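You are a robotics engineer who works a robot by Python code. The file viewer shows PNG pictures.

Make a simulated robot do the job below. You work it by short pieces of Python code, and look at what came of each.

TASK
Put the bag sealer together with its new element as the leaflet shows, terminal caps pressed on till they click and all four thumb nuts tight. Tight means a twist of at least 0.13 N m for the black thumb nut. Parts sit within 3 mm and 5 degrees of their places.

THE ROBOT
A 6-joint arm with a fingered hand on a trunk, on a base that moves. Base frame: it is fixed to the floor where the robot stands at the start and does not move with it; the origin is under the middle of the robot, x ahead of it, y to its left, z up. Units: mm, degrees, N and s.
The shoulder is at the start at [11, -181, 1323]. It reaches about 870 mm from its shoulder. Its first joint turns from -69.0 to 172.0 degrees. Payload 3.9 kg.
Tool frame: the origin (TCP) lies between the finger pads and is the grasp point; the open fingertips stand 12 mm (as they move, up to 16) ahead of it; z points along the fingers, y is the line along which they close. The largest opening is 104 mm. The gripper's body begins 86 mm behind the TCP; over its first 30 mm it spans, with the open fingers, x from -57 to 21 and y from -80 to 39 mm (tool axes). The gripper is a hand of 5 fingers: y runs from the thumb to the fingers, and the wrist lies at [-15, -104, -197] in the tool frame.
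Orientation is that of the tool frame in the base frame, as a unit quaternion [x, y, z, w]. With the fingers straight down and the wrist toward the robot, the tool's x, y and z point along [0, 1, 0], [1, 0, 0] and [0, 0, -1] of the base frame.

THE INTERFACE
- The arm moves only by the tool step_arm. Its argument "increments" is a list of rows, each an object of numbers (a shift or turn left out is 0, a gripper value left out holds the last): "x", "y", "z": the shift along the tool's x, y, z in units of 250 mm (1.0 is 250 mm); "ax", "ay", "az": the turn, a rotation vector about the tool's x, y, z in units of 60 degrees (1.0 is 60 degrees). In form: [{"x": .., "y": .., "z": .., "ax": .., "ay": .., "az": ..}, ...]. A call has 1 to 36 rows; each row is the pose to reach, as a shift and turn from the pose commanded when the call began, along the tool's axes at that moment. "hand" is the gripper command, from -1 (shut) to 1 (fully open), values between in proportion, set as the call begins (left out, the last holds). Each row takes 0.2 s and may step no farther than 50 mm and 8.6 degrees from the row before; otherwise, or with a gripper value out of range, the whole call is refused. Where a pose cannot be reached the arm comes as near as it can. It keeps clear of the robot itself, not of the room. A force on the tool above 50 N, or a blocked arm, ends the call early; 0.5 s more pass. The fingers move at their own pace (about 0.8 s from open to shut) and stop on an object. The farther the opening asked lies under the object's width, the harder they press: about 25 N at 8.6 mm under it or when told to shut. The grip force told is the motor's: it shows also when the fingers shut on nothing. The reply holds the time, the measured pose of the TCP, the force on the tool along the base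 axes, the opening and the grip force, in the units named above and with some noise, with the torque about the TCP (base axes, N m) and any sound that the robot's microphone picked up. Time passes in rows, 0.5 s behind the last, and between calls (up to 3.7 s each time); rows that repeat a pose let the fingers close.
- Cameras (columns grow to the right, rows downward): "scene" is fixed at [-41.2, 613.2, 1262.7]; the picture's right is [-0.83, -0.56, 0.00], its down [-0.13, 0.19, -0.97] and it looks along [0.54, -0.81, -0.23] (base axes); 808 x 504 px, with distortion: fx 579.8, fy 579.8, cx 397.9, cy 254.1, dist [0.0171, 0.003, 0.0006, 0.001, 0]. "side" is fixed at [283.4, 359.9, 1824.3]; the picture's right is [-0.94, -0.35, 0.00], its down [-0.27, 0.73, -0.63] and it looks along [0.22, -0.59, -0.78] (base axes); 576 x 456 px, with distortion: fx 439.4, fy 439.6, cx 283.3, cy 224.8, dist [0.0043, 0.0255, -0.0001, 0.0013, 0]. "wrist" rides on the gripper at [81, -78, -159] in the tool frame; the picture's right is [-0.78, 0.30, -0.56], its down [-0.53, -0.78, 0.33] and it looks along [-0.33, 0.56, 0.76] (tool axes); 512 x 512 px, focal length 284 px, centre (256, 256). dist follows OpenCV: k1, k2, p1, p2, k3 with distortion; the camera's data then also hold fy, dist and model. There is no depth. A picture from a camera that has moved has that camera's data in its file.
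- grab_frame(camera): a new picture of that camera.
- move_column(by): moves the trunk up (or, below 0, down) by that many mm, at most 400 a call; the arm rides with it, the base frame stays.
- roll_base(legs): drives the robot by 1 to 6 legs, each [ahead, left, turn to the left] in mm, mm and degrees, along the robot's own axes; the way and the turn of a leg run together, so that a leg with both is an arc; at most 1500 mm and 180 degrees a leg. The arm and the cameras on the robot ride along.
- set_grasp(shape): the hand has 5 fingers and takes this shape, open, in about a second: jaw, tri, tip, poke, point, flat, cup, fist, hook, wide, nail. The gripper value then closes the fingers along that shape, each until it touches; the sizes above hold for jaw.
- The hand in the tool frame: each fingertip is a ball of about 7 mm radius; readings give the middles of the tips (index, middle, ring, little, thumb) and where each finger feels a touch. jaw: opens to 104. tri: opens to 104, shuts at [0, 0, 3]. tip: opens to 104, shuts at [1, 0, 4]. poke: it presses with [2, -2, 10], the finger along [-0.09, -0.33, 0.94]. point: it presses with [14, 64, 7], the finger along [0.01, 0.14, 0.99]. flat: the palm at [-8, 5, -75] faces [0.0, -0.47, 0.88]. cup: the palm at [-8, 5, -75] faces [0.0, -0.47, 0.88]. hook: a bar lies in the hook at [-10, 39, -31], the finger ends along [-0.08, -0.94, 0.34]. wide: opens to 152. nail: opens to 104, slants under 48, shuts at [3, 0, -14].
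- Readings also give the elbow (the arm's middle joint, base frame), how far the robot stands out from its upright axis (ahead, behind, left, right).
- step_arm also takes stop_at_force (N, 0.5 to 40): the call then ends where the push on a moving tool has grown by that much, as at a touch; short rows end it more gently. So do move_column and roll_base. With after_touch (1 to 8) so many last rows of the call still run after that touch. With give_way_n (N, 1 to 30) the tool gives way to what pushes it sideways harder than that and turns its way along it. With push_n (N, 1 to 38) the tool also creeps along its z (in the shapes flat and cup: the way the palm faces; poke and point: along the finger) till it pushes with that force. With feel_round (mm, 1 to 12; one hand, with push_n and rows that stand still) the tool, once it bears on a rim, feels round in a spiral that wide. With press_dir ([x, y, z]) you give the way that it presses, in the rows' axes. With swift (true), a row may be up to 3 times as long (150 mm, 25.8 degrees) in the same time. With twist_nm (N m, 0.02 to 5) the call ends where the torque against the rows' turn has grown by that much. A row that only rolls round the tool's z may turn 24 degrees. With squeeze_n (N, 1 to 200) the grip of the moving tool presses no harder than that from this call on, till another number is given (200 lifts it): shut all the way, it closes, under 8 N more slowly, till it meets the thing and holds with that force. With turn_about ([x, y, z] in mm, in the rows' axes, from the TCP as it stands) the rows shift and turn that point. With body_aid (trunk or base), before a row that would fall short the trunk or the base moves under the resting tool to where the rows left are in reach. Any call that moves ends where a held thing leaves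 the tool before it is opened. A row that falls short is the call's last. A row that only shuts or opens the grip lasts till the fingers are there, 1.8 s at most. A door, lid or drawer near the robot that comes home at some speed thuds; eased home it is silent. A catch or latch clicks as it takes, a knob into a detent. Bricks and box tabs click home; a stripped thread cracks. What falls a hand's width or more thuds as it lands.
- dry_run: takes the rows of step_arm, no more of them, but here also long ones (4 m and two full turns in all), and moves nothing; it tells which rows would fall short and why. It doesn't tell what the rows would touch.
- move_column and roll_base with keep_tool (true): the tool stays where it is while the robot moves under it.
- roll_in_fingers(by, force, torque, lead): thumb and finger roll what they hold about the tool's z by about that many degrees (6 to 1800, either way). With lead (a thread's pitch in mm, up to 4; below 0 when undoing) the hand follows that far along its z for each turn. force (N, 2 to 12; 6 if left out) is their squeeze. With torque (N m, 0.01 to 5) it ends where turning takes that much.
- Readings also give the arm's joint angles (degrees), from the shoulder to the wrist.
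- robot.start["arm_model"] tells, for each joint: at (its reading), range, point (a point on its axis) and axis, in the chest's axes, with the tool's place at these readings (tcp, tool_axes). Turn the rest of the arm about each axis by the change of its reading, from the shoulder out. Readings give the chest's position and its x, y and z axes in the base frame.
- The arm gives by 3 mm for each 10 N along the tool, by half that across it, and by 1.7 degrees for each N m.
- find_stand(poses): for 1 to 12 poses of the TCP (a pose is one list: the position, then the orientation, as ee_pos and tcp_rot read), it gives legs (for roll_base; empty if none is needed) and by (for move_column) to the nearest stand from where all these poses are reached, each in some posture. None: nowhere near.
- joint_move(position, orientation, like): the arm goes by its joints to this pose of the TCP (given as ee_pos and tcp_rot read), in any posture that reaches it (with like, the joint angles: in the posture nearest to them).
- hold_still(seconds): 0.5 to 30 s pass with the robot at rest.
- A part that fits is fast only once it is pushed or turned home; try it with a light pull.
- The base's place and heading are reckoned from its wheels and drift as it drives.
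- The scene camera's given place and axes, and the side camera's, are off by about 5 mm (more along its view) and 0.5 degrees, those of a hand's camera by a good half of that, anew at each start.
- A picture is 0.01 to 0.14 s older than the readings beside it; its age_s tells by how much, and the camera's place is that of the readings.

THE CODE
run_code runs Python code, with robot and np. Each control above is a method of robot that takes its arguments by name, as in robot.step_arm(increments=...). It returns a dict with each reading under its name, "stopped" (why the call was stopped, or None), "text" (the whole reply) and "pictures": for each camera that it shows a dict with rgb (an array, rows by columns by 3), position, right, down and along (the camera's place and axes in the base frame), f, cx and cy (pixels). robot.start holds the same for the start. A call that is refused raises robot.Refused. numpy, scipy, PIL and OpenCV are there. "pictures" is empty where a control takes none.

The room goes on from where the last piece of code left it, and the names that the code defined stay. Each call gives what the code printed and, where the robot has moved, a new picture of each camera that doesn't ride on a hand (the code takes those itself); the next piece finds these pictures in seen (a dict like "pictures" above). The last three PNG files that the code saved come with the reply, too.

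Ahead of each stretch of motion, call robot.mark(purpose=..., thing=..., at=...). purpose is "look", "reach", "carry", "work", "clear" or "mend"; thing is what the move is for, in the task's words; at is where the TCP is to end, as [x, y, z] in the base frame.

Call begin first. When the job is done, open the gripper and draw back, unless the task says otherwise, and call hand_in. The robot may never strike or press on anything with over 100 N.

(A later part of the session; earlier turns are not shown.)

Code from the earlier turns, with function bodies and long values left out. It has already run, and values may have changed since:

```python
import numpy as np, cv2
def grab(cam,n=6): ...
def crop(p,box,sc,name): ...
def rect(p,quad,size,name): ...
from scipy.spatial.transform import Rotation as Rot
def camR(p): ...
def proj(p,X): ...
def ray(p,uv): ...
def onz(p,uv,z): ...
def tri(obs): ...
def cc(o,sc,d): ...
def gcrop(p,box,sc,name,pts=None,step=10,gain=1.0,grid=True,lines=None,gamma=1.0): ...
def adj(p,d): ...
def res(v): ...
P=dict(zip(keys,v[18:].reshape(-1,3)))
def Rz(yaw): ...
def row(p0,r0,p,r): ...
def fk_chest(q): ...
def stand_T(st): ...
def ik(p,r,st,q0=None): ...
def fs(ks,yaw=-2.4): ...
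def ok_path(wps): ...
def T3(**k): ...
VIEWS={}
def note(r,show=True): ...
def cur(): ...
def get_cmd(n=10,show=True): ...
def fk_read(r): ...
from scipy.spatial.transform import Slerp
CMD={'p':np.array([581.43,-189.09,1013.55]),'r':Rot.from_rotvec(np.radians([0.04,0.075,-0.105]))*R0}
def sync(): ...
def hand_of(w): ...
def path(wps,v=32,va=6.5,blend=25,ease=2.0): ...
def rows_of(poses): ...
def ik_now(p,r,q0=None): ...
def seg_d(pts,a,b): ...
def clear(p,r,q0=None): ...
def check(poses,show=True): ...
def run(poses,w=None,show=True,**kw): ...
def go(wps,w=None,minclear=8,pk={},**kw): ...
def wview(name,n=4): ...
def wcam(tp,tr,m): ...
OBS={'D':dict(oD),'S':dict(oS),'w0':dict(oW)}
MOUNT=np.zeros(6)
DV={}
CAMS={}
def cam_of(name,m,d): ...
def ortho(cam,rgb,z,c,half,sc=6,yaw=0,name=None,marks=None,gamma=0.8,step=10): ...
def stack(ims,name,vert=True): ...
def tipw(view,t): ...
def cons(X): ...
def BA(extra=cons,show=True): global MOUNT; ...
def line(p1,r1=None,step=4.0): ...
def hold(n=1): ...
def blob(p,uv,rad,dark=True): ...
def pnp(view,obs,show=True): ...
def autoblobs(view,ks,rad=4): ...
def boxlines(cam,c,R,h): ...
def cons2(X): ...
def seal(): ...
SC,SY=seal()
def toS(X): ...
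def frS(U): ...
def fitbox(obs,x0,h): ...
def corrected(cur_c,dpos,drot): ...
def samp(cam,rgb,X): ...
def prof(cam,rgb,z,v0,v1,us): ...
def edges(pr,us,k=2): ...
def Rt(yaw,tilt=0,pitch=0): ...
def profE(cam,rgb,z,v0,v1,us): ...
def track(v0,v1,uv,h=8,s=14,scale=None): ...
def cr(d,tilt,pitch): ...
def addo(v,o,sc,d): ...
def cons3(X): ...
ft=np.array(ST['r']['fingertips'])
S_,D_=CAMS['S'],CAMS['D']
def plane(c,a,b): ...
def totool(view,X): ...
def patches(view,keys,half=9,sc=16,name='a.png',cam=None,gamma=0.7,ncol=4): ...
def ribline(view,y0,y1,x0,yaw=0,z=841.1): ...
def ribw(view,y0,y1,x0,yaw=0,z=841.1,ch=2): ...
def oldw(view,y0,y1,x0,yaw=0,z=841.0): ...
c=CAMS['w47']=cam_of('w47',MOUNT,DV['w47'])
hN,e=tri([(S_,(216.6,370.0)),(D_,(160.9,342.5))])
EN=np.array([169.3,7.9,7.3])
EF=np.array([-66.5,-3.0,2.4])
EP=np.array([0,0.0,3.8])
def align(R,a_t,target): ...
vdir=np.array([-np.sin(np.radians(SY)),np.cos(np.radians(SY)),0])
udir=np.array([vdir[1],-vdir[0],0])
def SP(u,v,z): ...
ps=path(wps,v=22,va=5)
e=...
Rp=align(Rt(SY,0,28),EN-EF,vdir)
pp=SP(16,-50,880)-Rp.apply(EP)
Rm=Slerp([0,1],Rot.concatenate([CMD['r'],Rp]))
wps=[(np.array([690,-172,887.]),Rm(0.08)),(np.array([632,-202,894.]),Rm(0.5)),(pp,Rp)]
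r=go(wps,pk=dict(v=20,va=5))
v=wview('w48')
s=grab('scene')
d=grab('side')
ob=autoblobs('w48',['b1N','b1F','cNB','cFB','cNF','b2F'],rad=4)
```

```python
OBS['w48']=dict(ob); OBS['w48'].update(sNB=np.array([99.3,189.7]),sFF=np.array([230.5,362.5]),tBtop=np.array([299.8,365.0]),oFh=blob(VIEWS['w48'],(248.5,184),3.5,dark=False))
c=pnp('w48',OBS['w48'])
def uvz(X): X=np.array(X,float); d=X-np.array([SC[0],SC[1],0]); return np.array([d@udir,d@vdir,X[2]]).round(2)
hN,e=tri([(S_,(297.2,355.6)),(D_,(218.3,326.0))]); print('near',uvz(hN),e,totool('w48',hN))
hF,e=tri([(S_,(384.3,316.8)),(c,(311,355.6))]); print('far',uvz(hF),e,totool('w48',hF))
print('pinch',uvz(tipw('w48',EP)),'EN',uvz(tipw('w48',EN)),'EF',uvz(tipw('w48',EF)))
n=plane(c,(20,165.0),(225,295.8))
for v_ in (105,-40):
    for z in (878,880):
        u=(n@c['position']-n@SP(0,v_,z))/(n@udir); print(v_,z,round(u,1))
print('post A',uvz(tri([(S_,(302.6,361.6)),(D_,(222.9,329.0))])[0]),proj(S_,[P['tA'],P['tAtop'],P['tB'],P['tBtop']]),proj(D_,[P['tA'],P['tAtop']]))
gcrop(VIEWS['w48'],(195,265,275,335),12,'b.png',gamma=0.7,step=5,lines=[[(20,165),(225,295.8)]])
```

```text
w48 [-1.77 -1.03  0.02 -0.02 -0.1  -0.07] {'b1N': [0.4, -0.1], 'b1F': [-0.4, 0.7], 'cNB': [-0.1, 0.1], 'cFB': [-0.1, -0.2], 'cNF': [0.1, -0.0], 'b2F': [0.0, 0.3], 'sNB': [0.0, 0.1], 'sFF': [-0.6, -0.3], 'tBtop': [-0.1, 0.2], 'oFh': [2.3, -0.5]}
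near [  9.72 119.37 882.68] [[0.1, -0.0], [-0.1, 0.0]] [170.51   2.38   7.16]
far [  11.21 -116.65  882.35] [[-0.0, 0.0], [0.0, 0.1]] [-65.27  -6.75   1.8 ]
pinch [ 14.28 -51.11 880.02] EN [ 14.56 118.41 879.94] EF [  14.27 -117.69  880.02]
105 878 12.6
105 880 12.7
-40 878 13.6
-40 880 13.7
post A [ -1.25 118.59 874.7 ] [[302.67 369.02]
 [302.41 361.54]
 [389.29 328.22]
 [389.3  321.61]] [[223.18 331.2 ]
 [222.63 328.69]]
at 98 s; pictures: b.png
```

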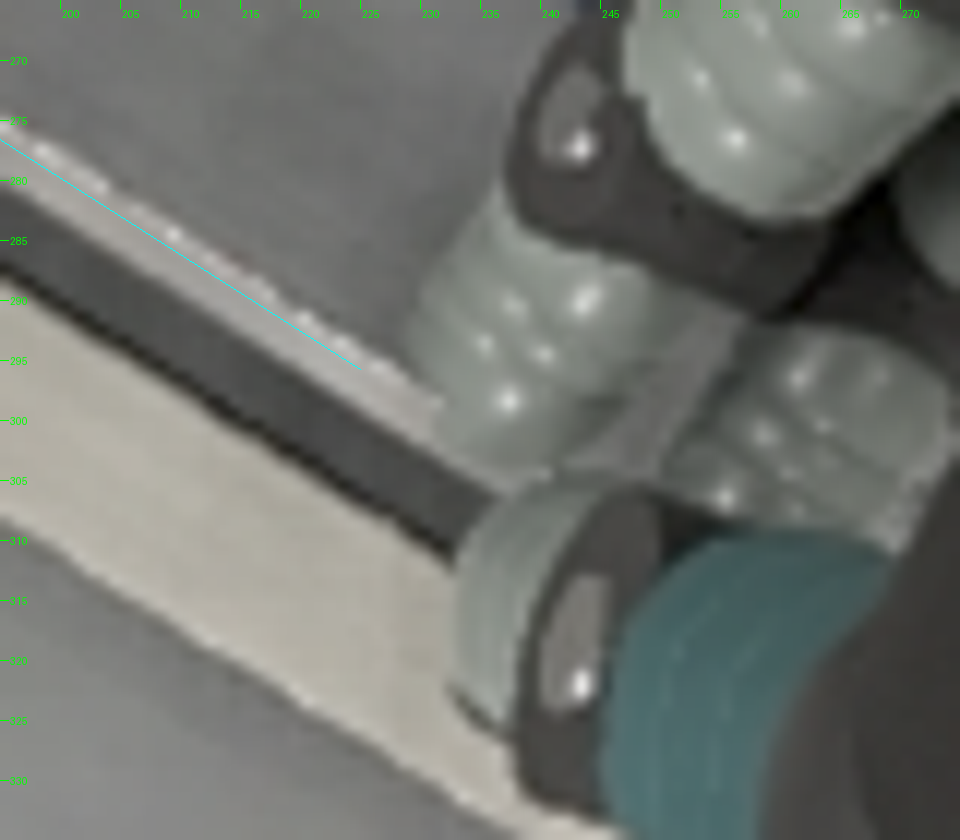

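```python
cur=CMD['p']+CMD['r'].apply(EP)
pf,Rf=corrected(cur,-4.3*udir+np.array([0,0,-13.3]),np.array([0,0,-0.36])-0.25*udir)
robot.mark(purpose='carry',thing='new element',at=pf.round(1).tolist())
poses=[(pf+udir*a+[0,0,b],Rf) for a,b in ((3.8,10.5),(3.0,6.5),(2.2,3.5),(1.2,1.6),(0.3,0.5),(0,0))]
check(poses)
r=run(poses); print(r['fingertips'])
v=wview('w49')
s=grab('scene'); d=grab('side')
stack([gcrop(v,(0,140,70,215),9,'tmp.jpg',gamma=0.7,step=5),gcrop(v,(270,335,335,380),9,'tmp.jpg',gamma=0.7,step=5)],'a.png',vert=False)
gcrop(s,(285,305,410,385),8,'b.png',gamma=0.7)
gcrop(d,(205,245,285,345),9,'c.png',gamma=0.7)
ob=autoblobs('w49',['b1N','b1F','cNB','cFB','cNF','b2F'],rad=4); ob['oFh']=blob(v,proj(cam_of('w49',MOUNT,DV['w48']),P['oFh'])[0]-[2,0],3.5,dark=False); del ob['oFh']
OBS['w49']=ob; c=pnp('w49',ob); print('pinch',uvz(tipw('w49',EP)))
```

```text
6 rows {'lever': ('cam', 108), 'shelf': ('hous', 59)} q [ 59.  19.   0.  43.  14. -92. -12.] elbow [ 301.  -85. 1071.] every row is in reach
t 99.6 pos [580.0, -202.1, 869.2] F [-0.2, -0.1, 1.3] T [0.0, 0.01, -0.05] w 0.1 g 6.9 stop None
    touch: [[9.3, -0.4, 3.2], [-8.7, 0.0, 2.7], -, -, [-0.7, -1.6, 2.4]]
    joints allow a turn about the tool's z of: [60.0, -10.0]
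[[9.1, 6.4, 4.0], [-9.4, 5.2, 4.5], [-24.9, -3.7, -65.3], [-37.1, -6.3, -70.5], [-0.3, -6.4, 1.6]]
w49 [ 0.05 -0.62 -0.59 -0.07 -0.27 -0.1 ] {'b1N': [0.7, -0.2], 'b1F': [-0.3, 1.3], 'cNB': [0.1, -0.0], 'cFB': [-0.1, 0.0], 'cNF': [0.3, -0.4], 'b2F': [-1.2, 0.2]}
pinch [ 11.8  -50.62 866.11]
at 100 s; pictures: scene, side, a.png, b.png, c.png
```

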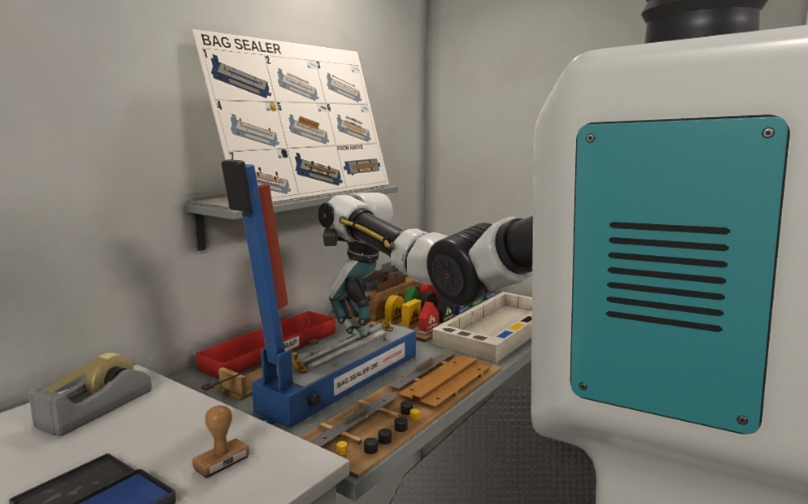

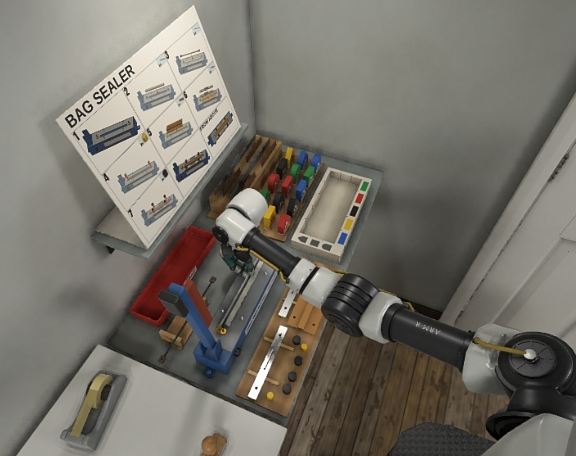

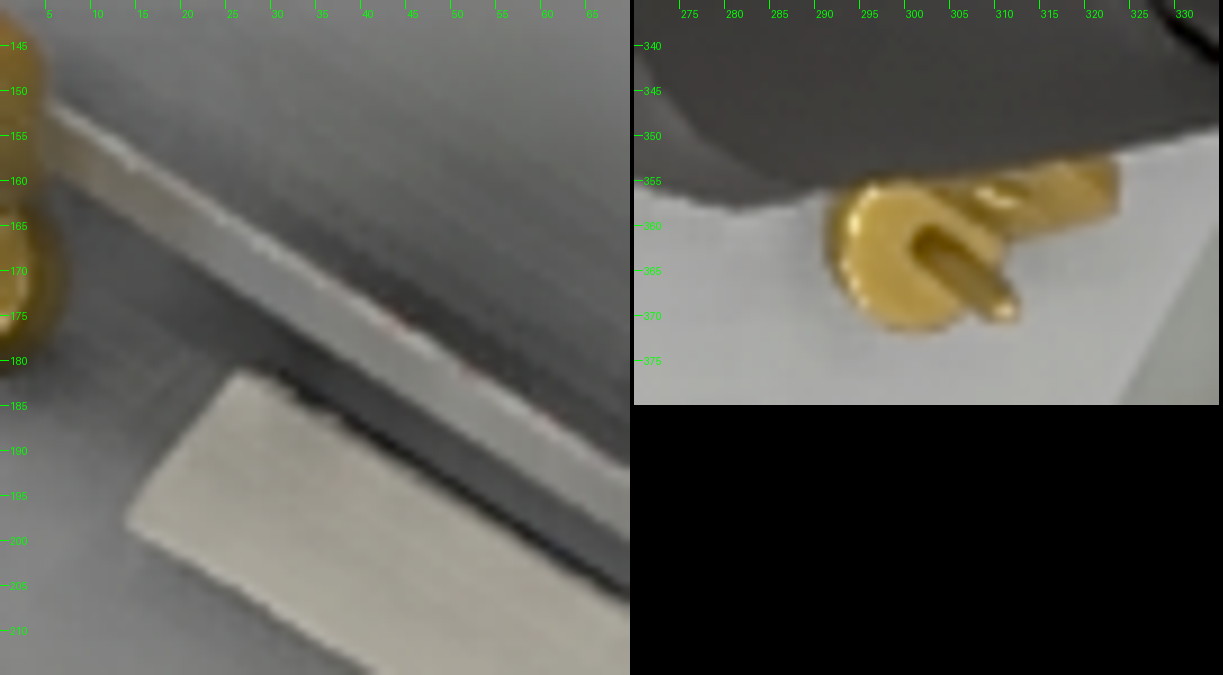

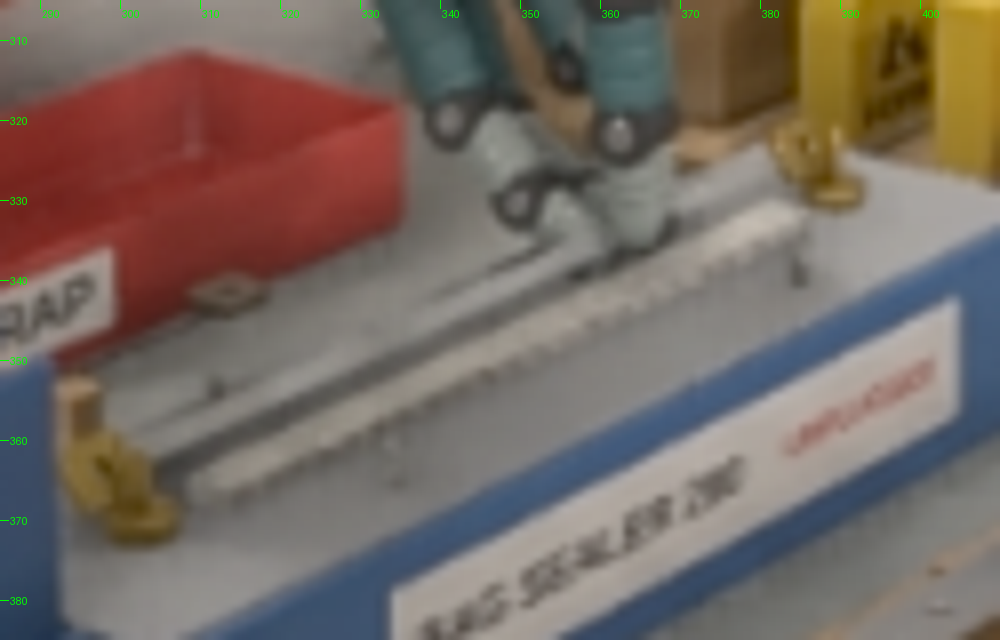

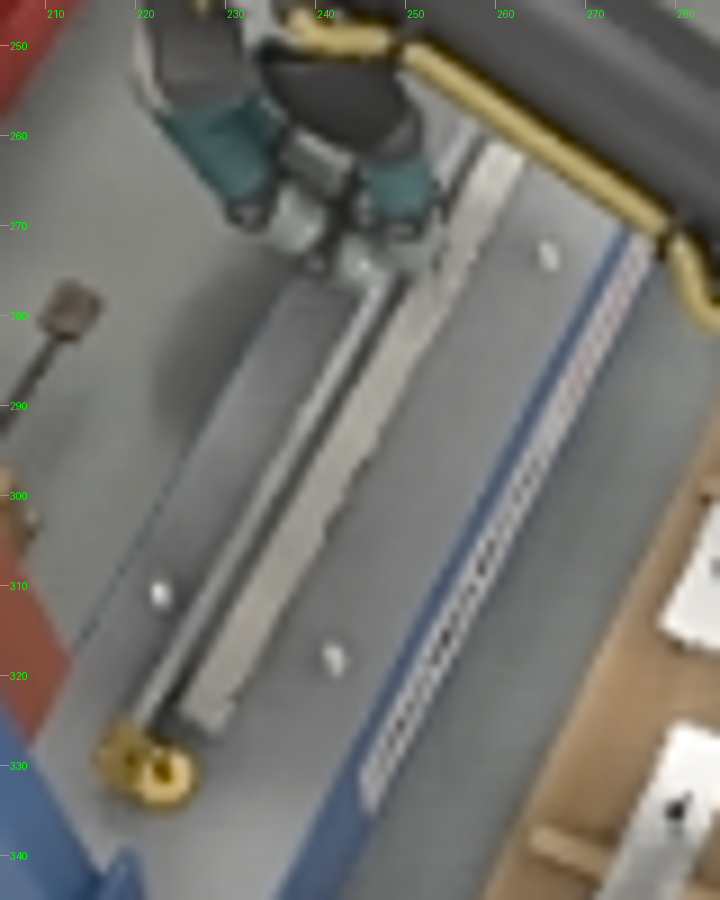

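```python
c48=CAMS['w48']
P['spNB']=onz(c48,(35.5,187.1),860.6); P['spNF']=onz(c48,(22.7,202.2),860.6); print(uvz(P['spNB']),uvz(P['spNF']))
OBS['w49'].update(spNB=np.array([26.3,180.6]),spNF=np.array([13.4,197.9]),tBtop=np.array([311.0,369.0])); OBS['w49'].pop('b2F',None)
c=pnp('w49',OBS['w49']); print('pinch',uvz(tipw('w49',EP)))
n=plane(c,(20,163.6),(225,295.8))
for v_ in (105,-40):
    u=(n@c['position']-n@SP(0,v_,867))/(n@udir); print(v_,round(u,1))
hN,e=tri([(S_,(298.3,363.7)),(D_,(219.6,329.2))]); print('near',uvz(hN),e)
hF,e=tri([(S_,(385.8,324.3)),(c,(310.5,356.4))]); print('far',uvz(hF),e)
patches('w49',['sNB','sNF','sFF','tBtop','spNB','spNF','tB','b1N'])
```

```text
[  5.79  99.43 860.6 ] [ -5.86  99.52 860.6 ]
w49 [-0.09 -0.89 -0.57 -0.11 -0.33 -0.19] {'b1N': [0.6, -0.2], 'b1F': [-0.2, 1.0], 'cNB': [-0.0, 0.1], 'cFB': [0.1, -0.1], 'cNF': [0.1, -0.1], 'spNB': [0.3, 0.3], 'spNF': [-0.6, -0.6], 'tBtop': [-0.2, 0.2]}
pinch [ 11.67 -50.89 866.12]
105 12.1
-40 11.2
near [  7.46 119.95 869.21] [[0.0, -0.0], [-0.0, 0.0]]
far [   7.43 -116.87  867.73] [[0.1, -0.1], [-0.1, -0.3]]
at 100 s; pictures: a.png
```

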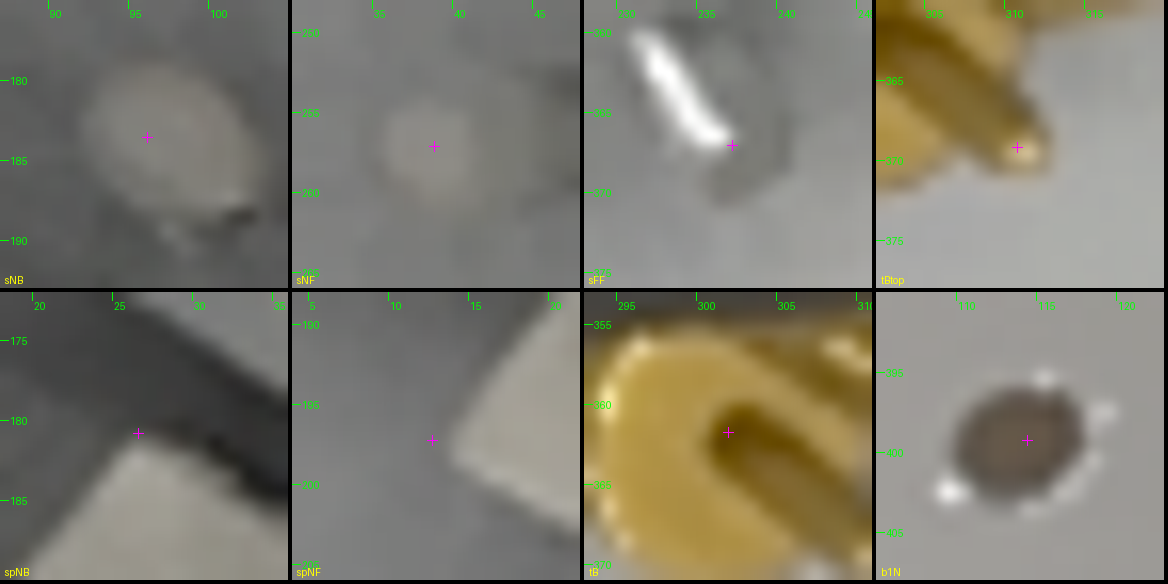

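```python
cur=CMD['p']+CMD['r'].apply(EP)
pf,Rf=corrected(cur,-1.7*udir+np.array([0,0,0.8]),np.array([0,0,0.3])-0.15*udir)
robot.mark(purpose='carry',thing='new element',at=pf.round(1).tolist())
r=run([(pf+udir*1.2+[0,0,0.3],Rf),(pf,Rf)]); print(r['fingertips'])
v=wview('w50')
s=grab('scene'); d=grab('side')
stack([gcrop(v,(0,140,70,215),9,'tmp.jpg',gamma=0.7,step=5),gcrop(v,(270,335,335,380),9,'tmp.jpg',gamma=0.7,step=5)],'a.png',vert=False)
stack([gcrop(s,(288,350,318,380),14,'tmp.jpg',gamma=0.7,step=5),gcrop(s,(372,310,402,340),14,'tmp.jpg',gamma=0.7,step=5),gcrop(d,(208,315,238,345),14,'tmp.jpg',gamma=0.7,step=5)],'b.png',vert=False)
ob=autoblobs('w50',['b1N','b1F','cNB','cFB','cNF'],rad=4)
OBS['w50']=ob; c=pnp('w50',ob); print('pinch',uvz(tipw('w50',EP)))
```

```text
t 100.1 pos [579.2, -201.3, 870.9] F [1.2, -0.2, -0.5] T [-0.02, -0.03, -0.02] w 0.1 g 7.2 stop None
    touch: [[9.8, 0.1, 2.9], [-8.8, 0.4, 2.5], -, -, [-1.1, -1.1, 3.6]]
    joints allow a turn about the tool's z of: [70.0, -10.0]
[[9.1, 6.4, 4.0], [-9.4, 5.2, 4.5], [-24.9, -3.7, -65.3], [-37.1, -6.3, -70.5], [-0.3, -6.4, 1.6]]
w50 [-0.14 -0.81  0.05 -0.06  0.01 -0.07] {'b1N': [0.4, -0.3], 'b1F': [-0.3, 0.9], 'cNB': [-0.1, 0.1], 'cFB': [0.1, -0.1], 'cNF': [0.1, 0.0]}
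pinch [  9.89 -50.82 867.55]
at 100 s; pictures: scene, side, a.png, b.png
```

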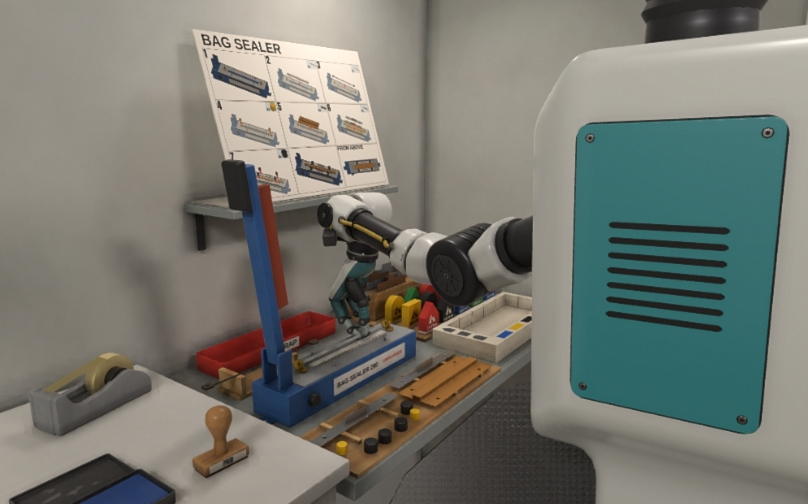

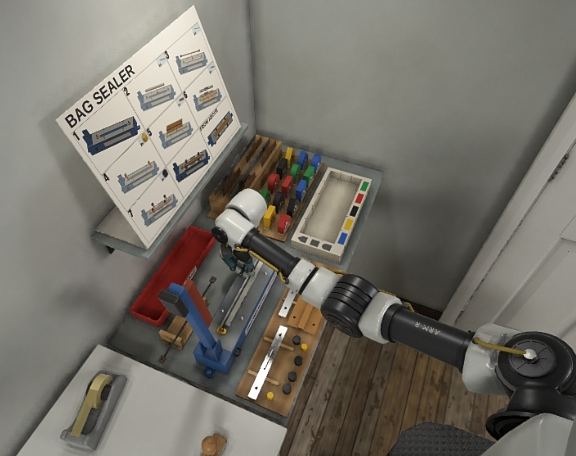

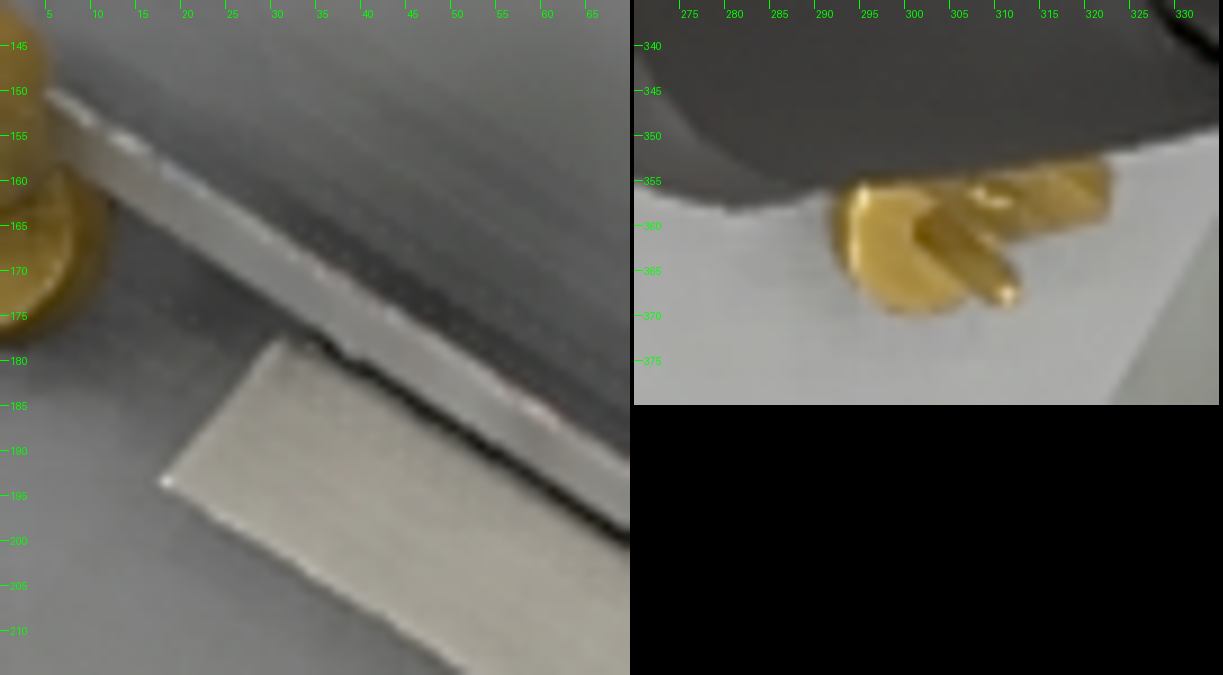

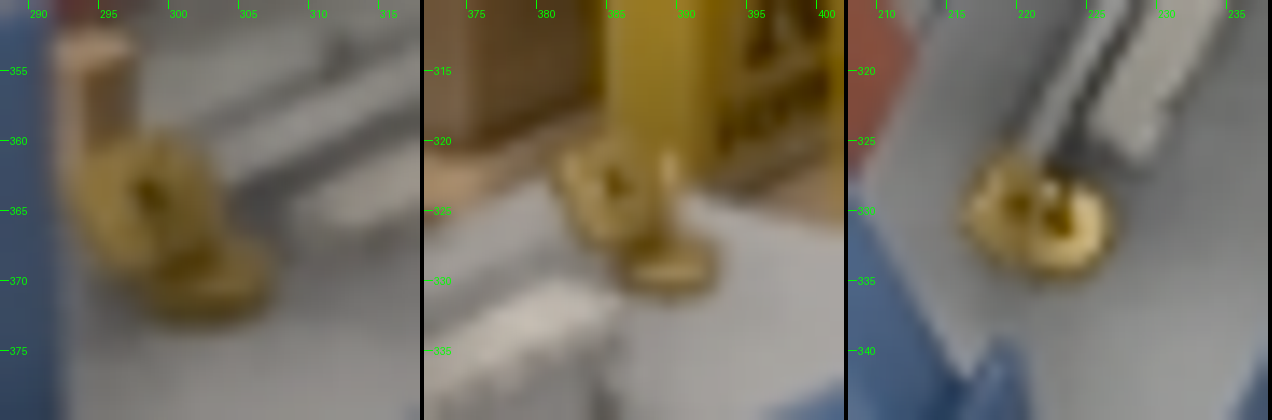

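```python
OBS['w50'].update(spNB=np.array([30.9,177.0]),spNF=np.array([17.7,193.6]),tBtop=np.array([311.2,367.3])); c=pnp('w50',OBS['w50'])
n=plane(c,(20,163.0),(225,295.8))
for v_ in (105,-40):
    u=(n@c['position']-n@SP(0,v_,867))/(n@udir); print(v_,round(u,1))
p0=CMD['p'].copy(); Rf=CMD['r']
robot.mark(purpose='clear',thing='new element',at=(p0+[0,0,5]).round(1).tolist())
r=run([(p0+[0,0,k],Rf) for k in (1.5,3.5,5)],w=20); print(r['fingertips'])
v=wview('w51')
s=grab('scene'); d=grab('side')
gcrop(v,(0,120,360,400),3,'a.png',gamma=0.7,step=20)
gcrop(s,(285,305,410,385),8,'b.png',gamma=0.7)
gcrop(d,(205,245,285,345),9,'c.png',gamma=0.7)
```

```text
w50 [-0.1  -0.57 -0.25 -0.1   0.09 -0.01] {'b1N': [0.5, -0.2], 'b1F': [-0.2, 1.0], 'cNB': [-0.1, 0.2], 'cFB': [0.1, -0.0], 'cNF': [0.1, 0.0], 'spNB': [0.3, 0.1], 'spNF': [-0.3, -0.3], 'tBtop': [-0.3, -0.1]}
105 9.3
-40 9.3
t 101.2 pos [577.6, -202.0, 876.1] F [0.1, -0.2, -0.2] T [-0.01, -0.04, 0.01] w 20.0 g 0.0 stop None
    joints allow a turn about the tool's z of: [70.0, -20.0]
[[8.5, 16.5, 4.0], [-8.6, 15.8, 4.4], [-24.8, -6.4, -59.2], [-36.2, -9.0, -65.1], [0.4, -18.3, 2.8]]
at 102 s; pictures: scene, side, a.png, b.png, c.png
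```

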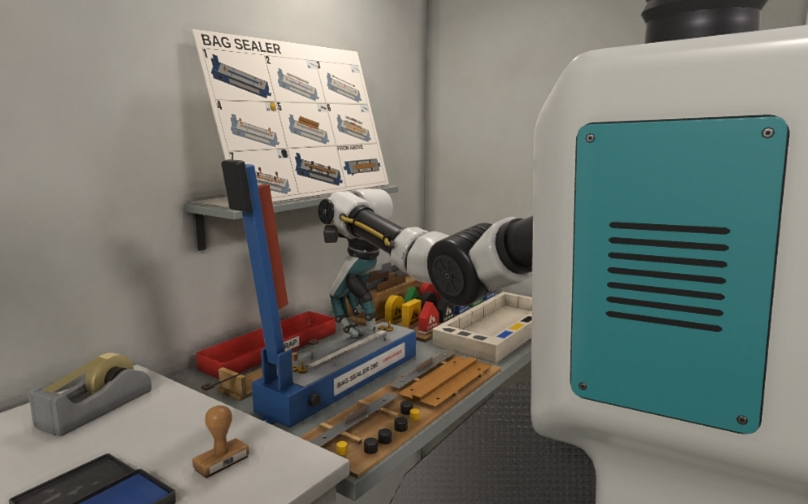

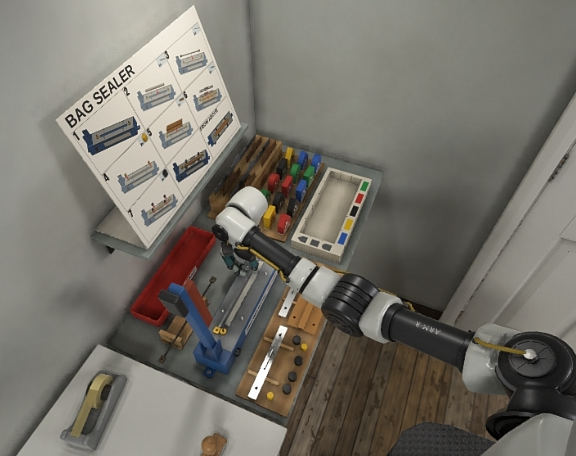

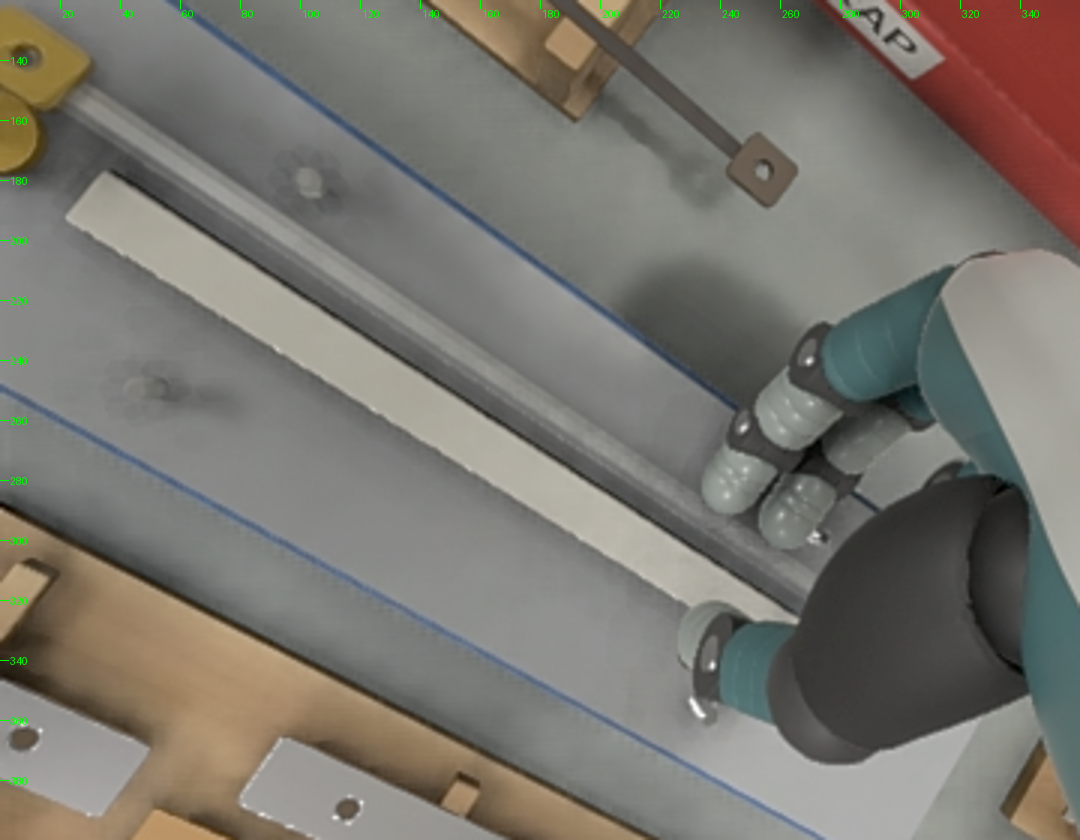

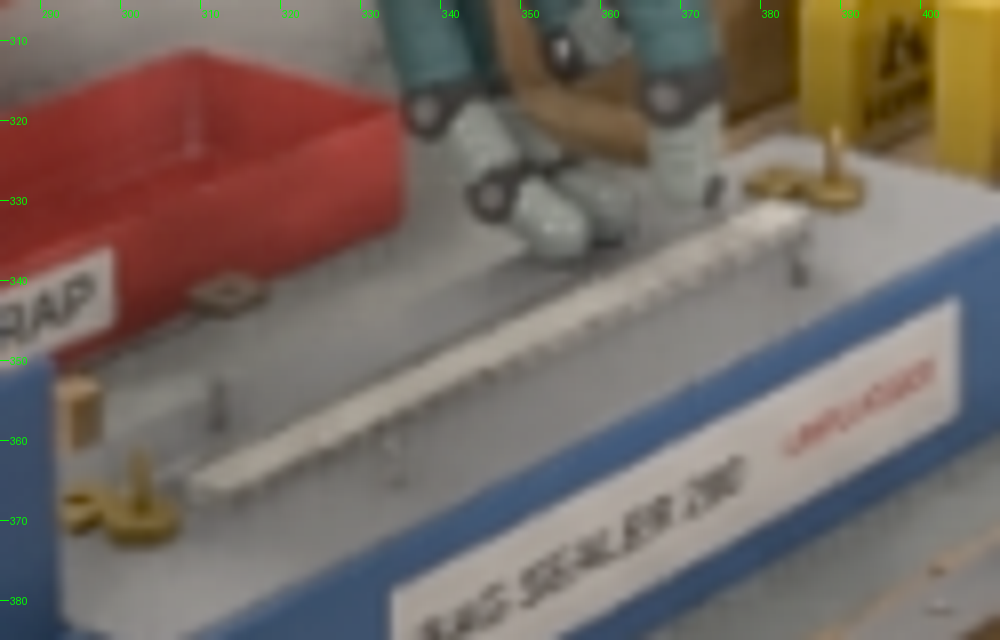

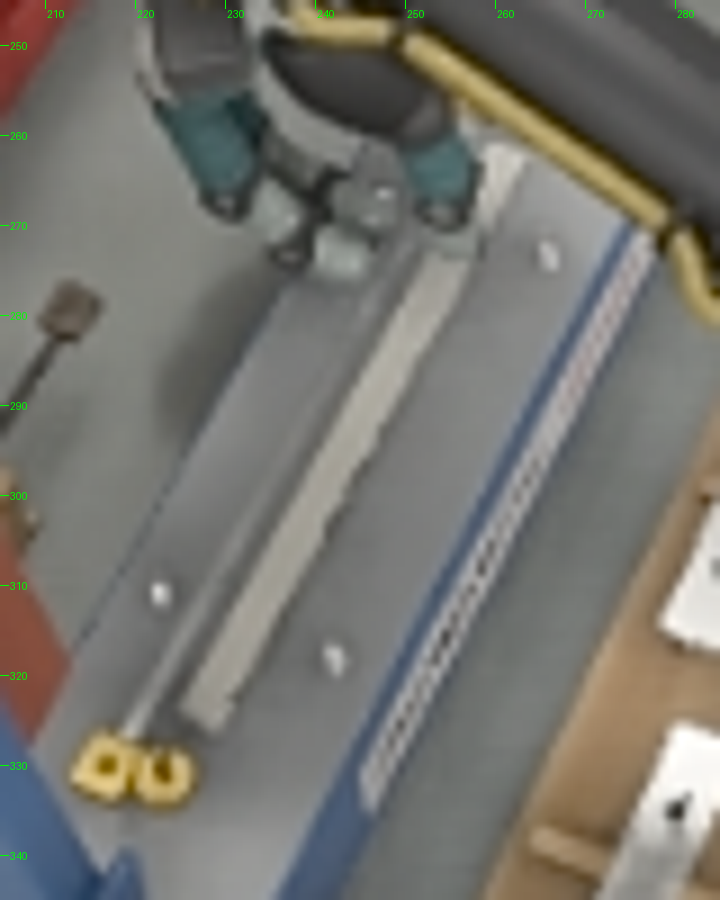

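```python
ob=autoblobs('w51',['b1N','b1F','cNB','cFB','cNF'],rad=4)
OBS['w51']=ob; c=pnp('w51',ob)
gcrop(VIEWS['w51'],(0,115,60,200),12,'a.png',gamma=0.7,step=5,pts=proj(c,[P['spNB'],P['spNF'],P['tA']]))
gcrop(VIEWS['w51'],(230,270,345,430),6.5,'b.png',gamma=0.7,step=10,pts=proj(c,[SP(40,-146,856.2),SP(-40,-146,856.2),SP(0,-146,856.2),P['sFB'],P['sFF']]))
print('near',uvz(onz(c,(9.7,138.7),859.5)),uvz(onz(D_,(216.8,330.2),859.5)),uvz(onz(S_,(294.5,367.0),859.5)))
print('far',uvz(onz(S_,(382,327),859.5)))
gcrop(s,(370,315,420,340),20,'c.png',gamma=0.7,step=5,pts=proj(S_,[SP(40,-146,856.2),SP(-40,-146,856.2),SP(15,-118,859.5)]))
for uv in ((60,170.5),(120,208),(200,262)): print(uvz(onz(c,uv,857)))
```

```text
w51 [-1.07 -1.8   0.76 -0.09  0.08 -0.05] {'b1N': [0.3, -0.2], 'b1F': [-0.2, 1.0], 'cNB': [-0.2, 0.1], 'cFB': [0.1, -0.1], 'cNF': [0.1, 0.0]}
near [ 16.29 120.75 859.5 ] [ 15.52 120.96 859.5 ] [ 19.09 117.84 859.5 ]
far [  17.67 -117.57  859.5 ]
[ 17.14  92.66 857.  ]
[ 18.51  53.45 857.  ]
[ 18.29  -9.71 857.  ]
at 102 s; pictures: a.png, b.png, c.png
```

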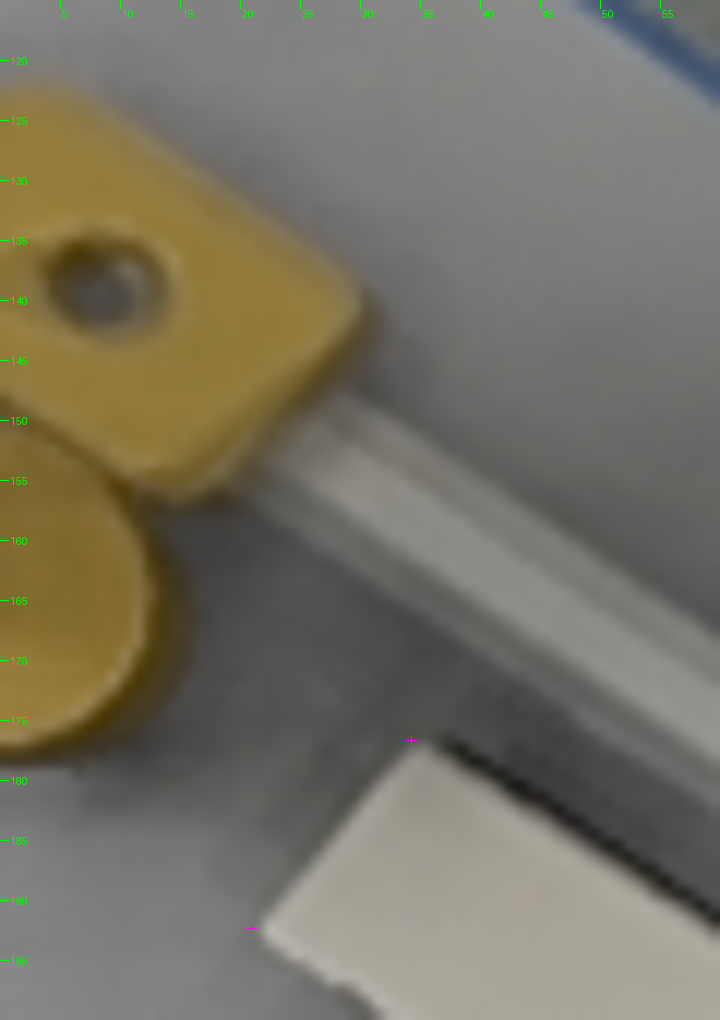

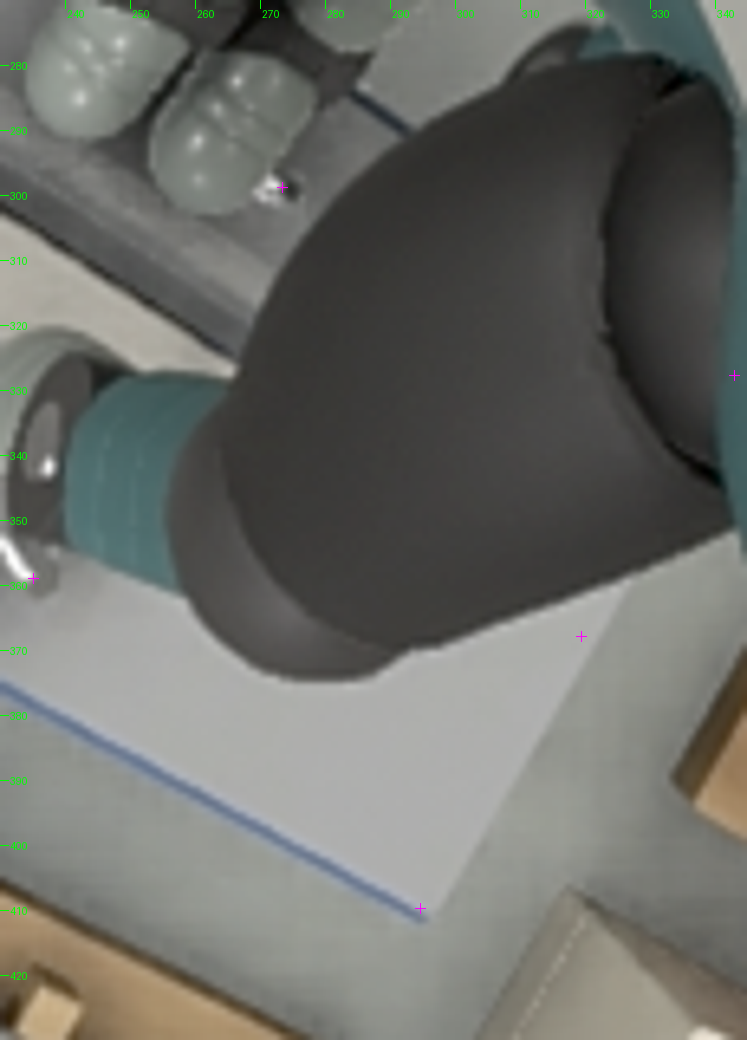

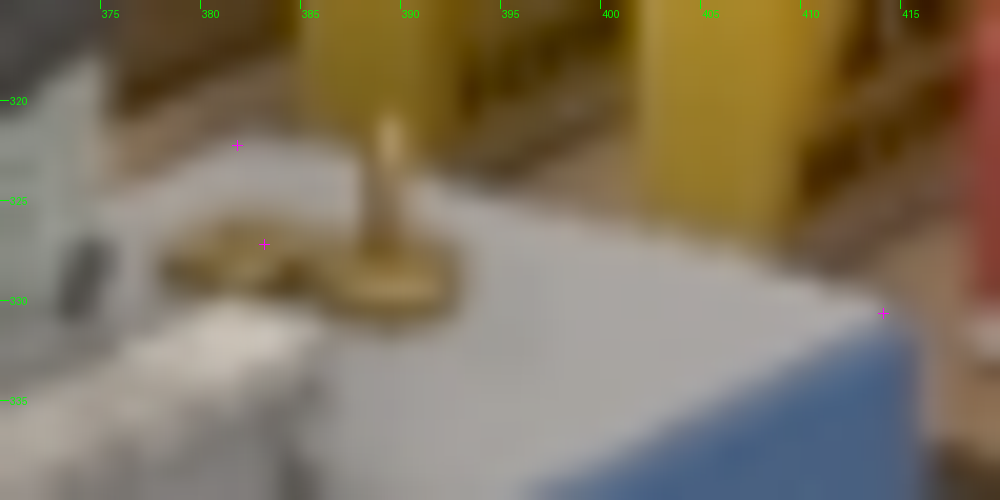

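```python
for vw,pts in (('w51',[(297,410),(326,362)]),('w48',[(292,411),(320.5,361)])):
    print([uvz(onz(CAMS[vw],q,856.2)) for q in pts])
Rq=Rt(SY+2,0,12); MID=np.array([-8.6,19.3,4.3]); IDX=np.array([8.7,19.3,4.1]); TH=np.array([0.2,-21.3,2.8])
off=np.array([-0.5,-0.9,0.2])
def at_mid(u,v,z,R=Rq): return SP(u,v,z)-R.apply(MID)-off
print(uvz(tipw('w51',[-8.6,15.8,4.4])))
Rm=Slerp([0,1],Rot.concatenate([CMD['r'],Rq]))
poses=[(at_mid(24,-60,870.5,Rm(0.05)),Rm(0.05)),(at_mid(23,-64,877.5,Rm(0.25)),Rm(0.25)),(at_mid(22,-76,879,Rm(0.55)),Rm(0.55)),(at_mid(21,-90,878,Rm(0.85)),Rm(0.85)),(at_mid(20.5,-97,873),Rq),(at_mid(20.5,-98,867),Rq),(at_mid(20.5,-99,864.2),Rq)]
for k,vv in enumerate(np.r_[-102,-107,-114,-122,-131,-140,-148,-154,-157]): poses.append((at_mid(20.5-(2.0 if vv<-128 else 0)*min(1,(-128-vv)/20),vv,864.0),Rq))
check(poses)
for p,r in poses: print(uvz(p+r.apply(MID)),uvz(p+r.apply(IDX)),uvz(p+r.apply(TH)))
```

```text
[array([ -39.26, -148.06,  856.2 ]), array([   7.18, -148.81,  856.2 ])]
[array([ -38.09, -148.02,  856.2 ]), array([  10.49, -147.23,  856.2 ])]
[ 22.9  -59.79 865.03]
16 rows {'lever': ('cam', 110), 'shelf': ('hous', 72)} q [ 45.  33.   0.  60.  31. -82. -15.] elbow [ 234. -158. 1034.] every row is in reach
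[ 24.46 -59.08 870.3 ] [ 24.02 -41.8  871.02] [-11.21 -51.99 890.44]
[ 23.46 -63.08 877.3 ] [ 22.99 -45.8  877.91] [-13.28 -55.9  895.38]
[ 22.46 -75.08 878.8 ] [ 21.94 -57.79 879.25] [-15.66 -67.79 893.69]
[ 21.46 -89.08 877.8 ] [ 20.91 -71.79 878.08] [-17.77 -81.7  889.39]
[ 20.96 -96.08 872.8 ] [ 20.4  -78.79 873.  ] [-18.72 -88.66 882.71]
[ 20.96 -97.08 866.8 ] [ 20.4  -79.79 867.  ] [-18.72 -89.66 876.71]
[ 20.96 -98.08 864.  ] [ 20.4  -80.79 864.2 ] [-18.72 -90.66 873.91]
[  20.96 -101.08  863.8 ] [ 20.4  -83.79 864.  ] [-18.72 -93.66 873.71]
[  20.96 -106.08  863.8 ] [ 20.4  -88.79 864.  ] [-18.72 -98.66 873.71]
[  20.96 -113.08  863.8 ] [ 20.4  -95.79 864.  ] [ -18.72 -105.66  873.71]
[  20.96 -121.08  863.8 ] [  20.4  -103.79  864.  ] [ -18.72 -113.66  873.71]
[  20.66 -130.08  863.8 ] [  20.1  -112.79  864.  ] [ -19.02 -122.66  873.71]
[  19.76 -139.08  863.8 ] [  19.2  -121.79  864.  ] [ -19.92 -131.66  873.71]
[  18.96 -147.08  863.8 ] [  18.4  -129.79  864.  ] [ -20.72 -139.66  873.71]
[  18.96 -153.08  863.8 ] [  18.4  -135.79  864.  ] [ -20.72 -145.66  873.71]
[  18.96 -156.08  863.8 ] [  18.4  -138.79  864.  ] [ -20.72 -148.66  873.71]
at 102 s; pictures: scene, side
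```

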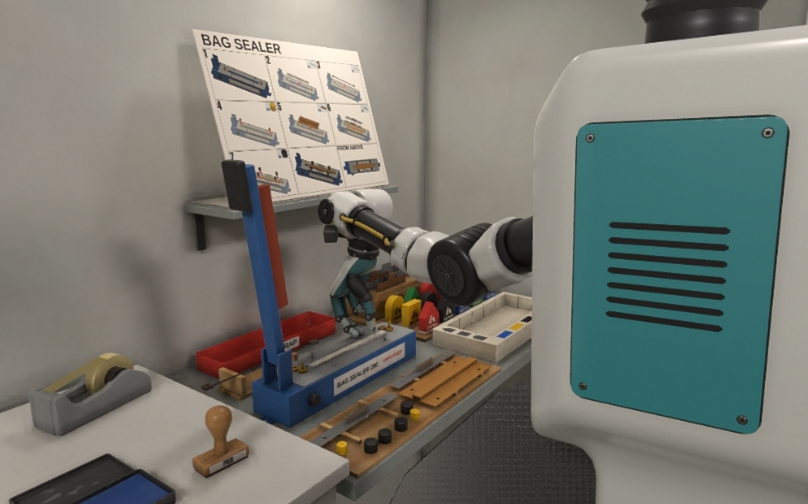

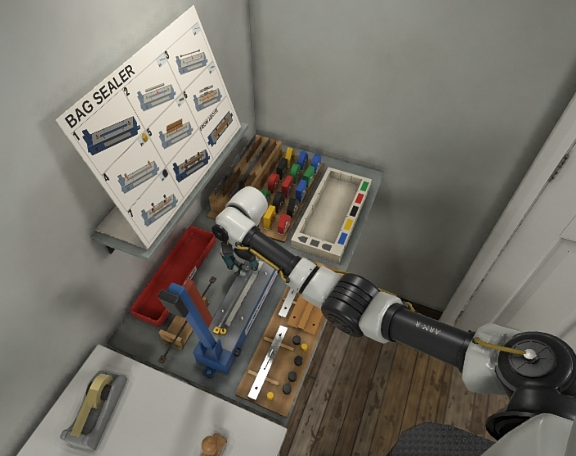

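```python
robot.mark(purpose='reach',thing='new element',at=poses[6][0].round(1).tolist())
r=run(poses[:7],w=26); print(r['fingertips'])
v=wview('w52')
ob=autoblobs('w52',['b1N','b1F','cNB','cFB'],rad=4); OBS['w52']=ob; c=pnp('w52',ob)
ft=np.array(r['fingertips']); print([uvz(tipw('w52',t)) for t in ft[[0,1,4]]])
gcrop(v,(150,220,360,420),5,'a.png',gamma=0.7,step=20)
s=grab('scene'); gcrop(s,(340,295,420,345),12,'b.png',gamma=0.7)
```

```text
t 103.5 pos [567.6, -241.6, 871.3] F [-0.1, 0.1, -0.3] T [0.02, 0.02, -0.03] w 26.1 g 0.0 stop None
    joints allow a turn about the tool's z of: [100.0, -40.0]
[[9.1, 19.6, 4.2], [-8.5, 19.5, 4.8], [-25.3, -7.1, -54.2], [-36.3, -8.5, -62.0], [-1.2, -20.9, 2.6]]
numpy/_core/fromnumeric.py:3860: RuntimeWarning: Mean of empty slice.
  return _methods._mean(a, axis=axis, dtype=dtype,
numpy/_core/_methods.py:144: RuntimeWarning: invalid value encountered in scalar divide
  ret = ret.dtype.type(ret / rcount)
Traceback (most recent call last):
  File "code112", line 4, in <module>
    ob=autoblobs('w52',['b1N','b1F','cNB','cFB'],rad=4); OBS['w52']=ob; c=pnp('w52',ob)
  File "code23", line 18, in autoblobs
    c=cam_of(view,MOUNT,DV.get(view,np.zeros(6))); return {k:blob(VIEWS[view],proj(c,P[k])[0],rad) for k in ks}
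                                                             ~~~~^^^^^^^^^^^^^^^^^^^^^^^^^^^^^^^^^
  File "code23", line 6, in blob
    x0,y0=int(u-2*rad-2),int(v-2*rad-2); n=int(4*rad+6); sub=g[max(y0,0):y0+n,max(x0,0):x0+n]
          ~~~^^^^^^^^^^^
ValueError: cannot convert float NaN to integer
at 103 s; pictures: scene, side
```

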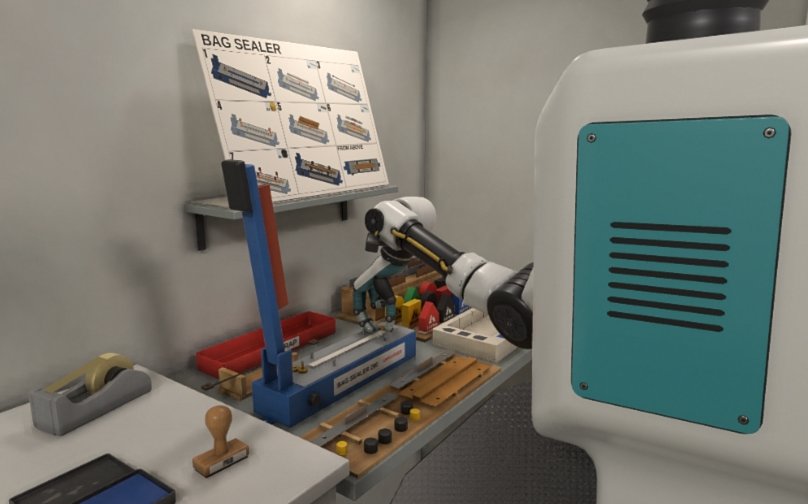

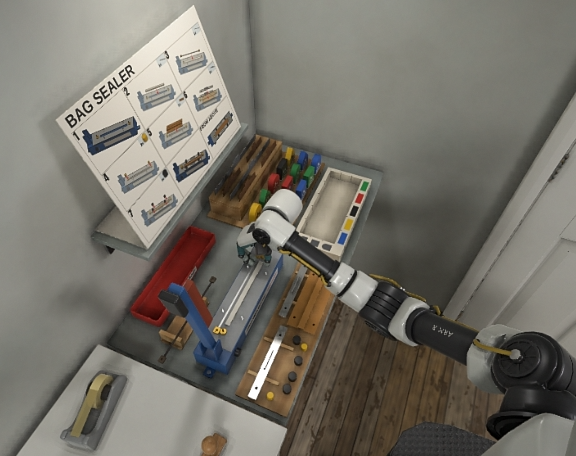

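```python
def autoblobs(view,ks,rad=4):
    c=cam_of(view,MOUNT,DV.get(view,np.zeros(6))); out={}
    for k in ks:
        uv=proj(c,P[k])[0]
        if 10<uv[0]<502 and 10<uv[1]<502: out[k]=blob(VIEWS[view],uv,rad)
    return out
v=VIEWS['w52']
gcrop(v,(0,0,512,512),2,'b.png',gamma=0.8,step=50)
gcrop(v,(180,230,330,380),7,'c.png',gamma=0.7,step=10)
patches('w52',['sNB','sNF','sFB','sFF','tB','tBtop','b1N','oFh'])
```

```text
at 103 s; pictures: b.png, c.png, a.png
```

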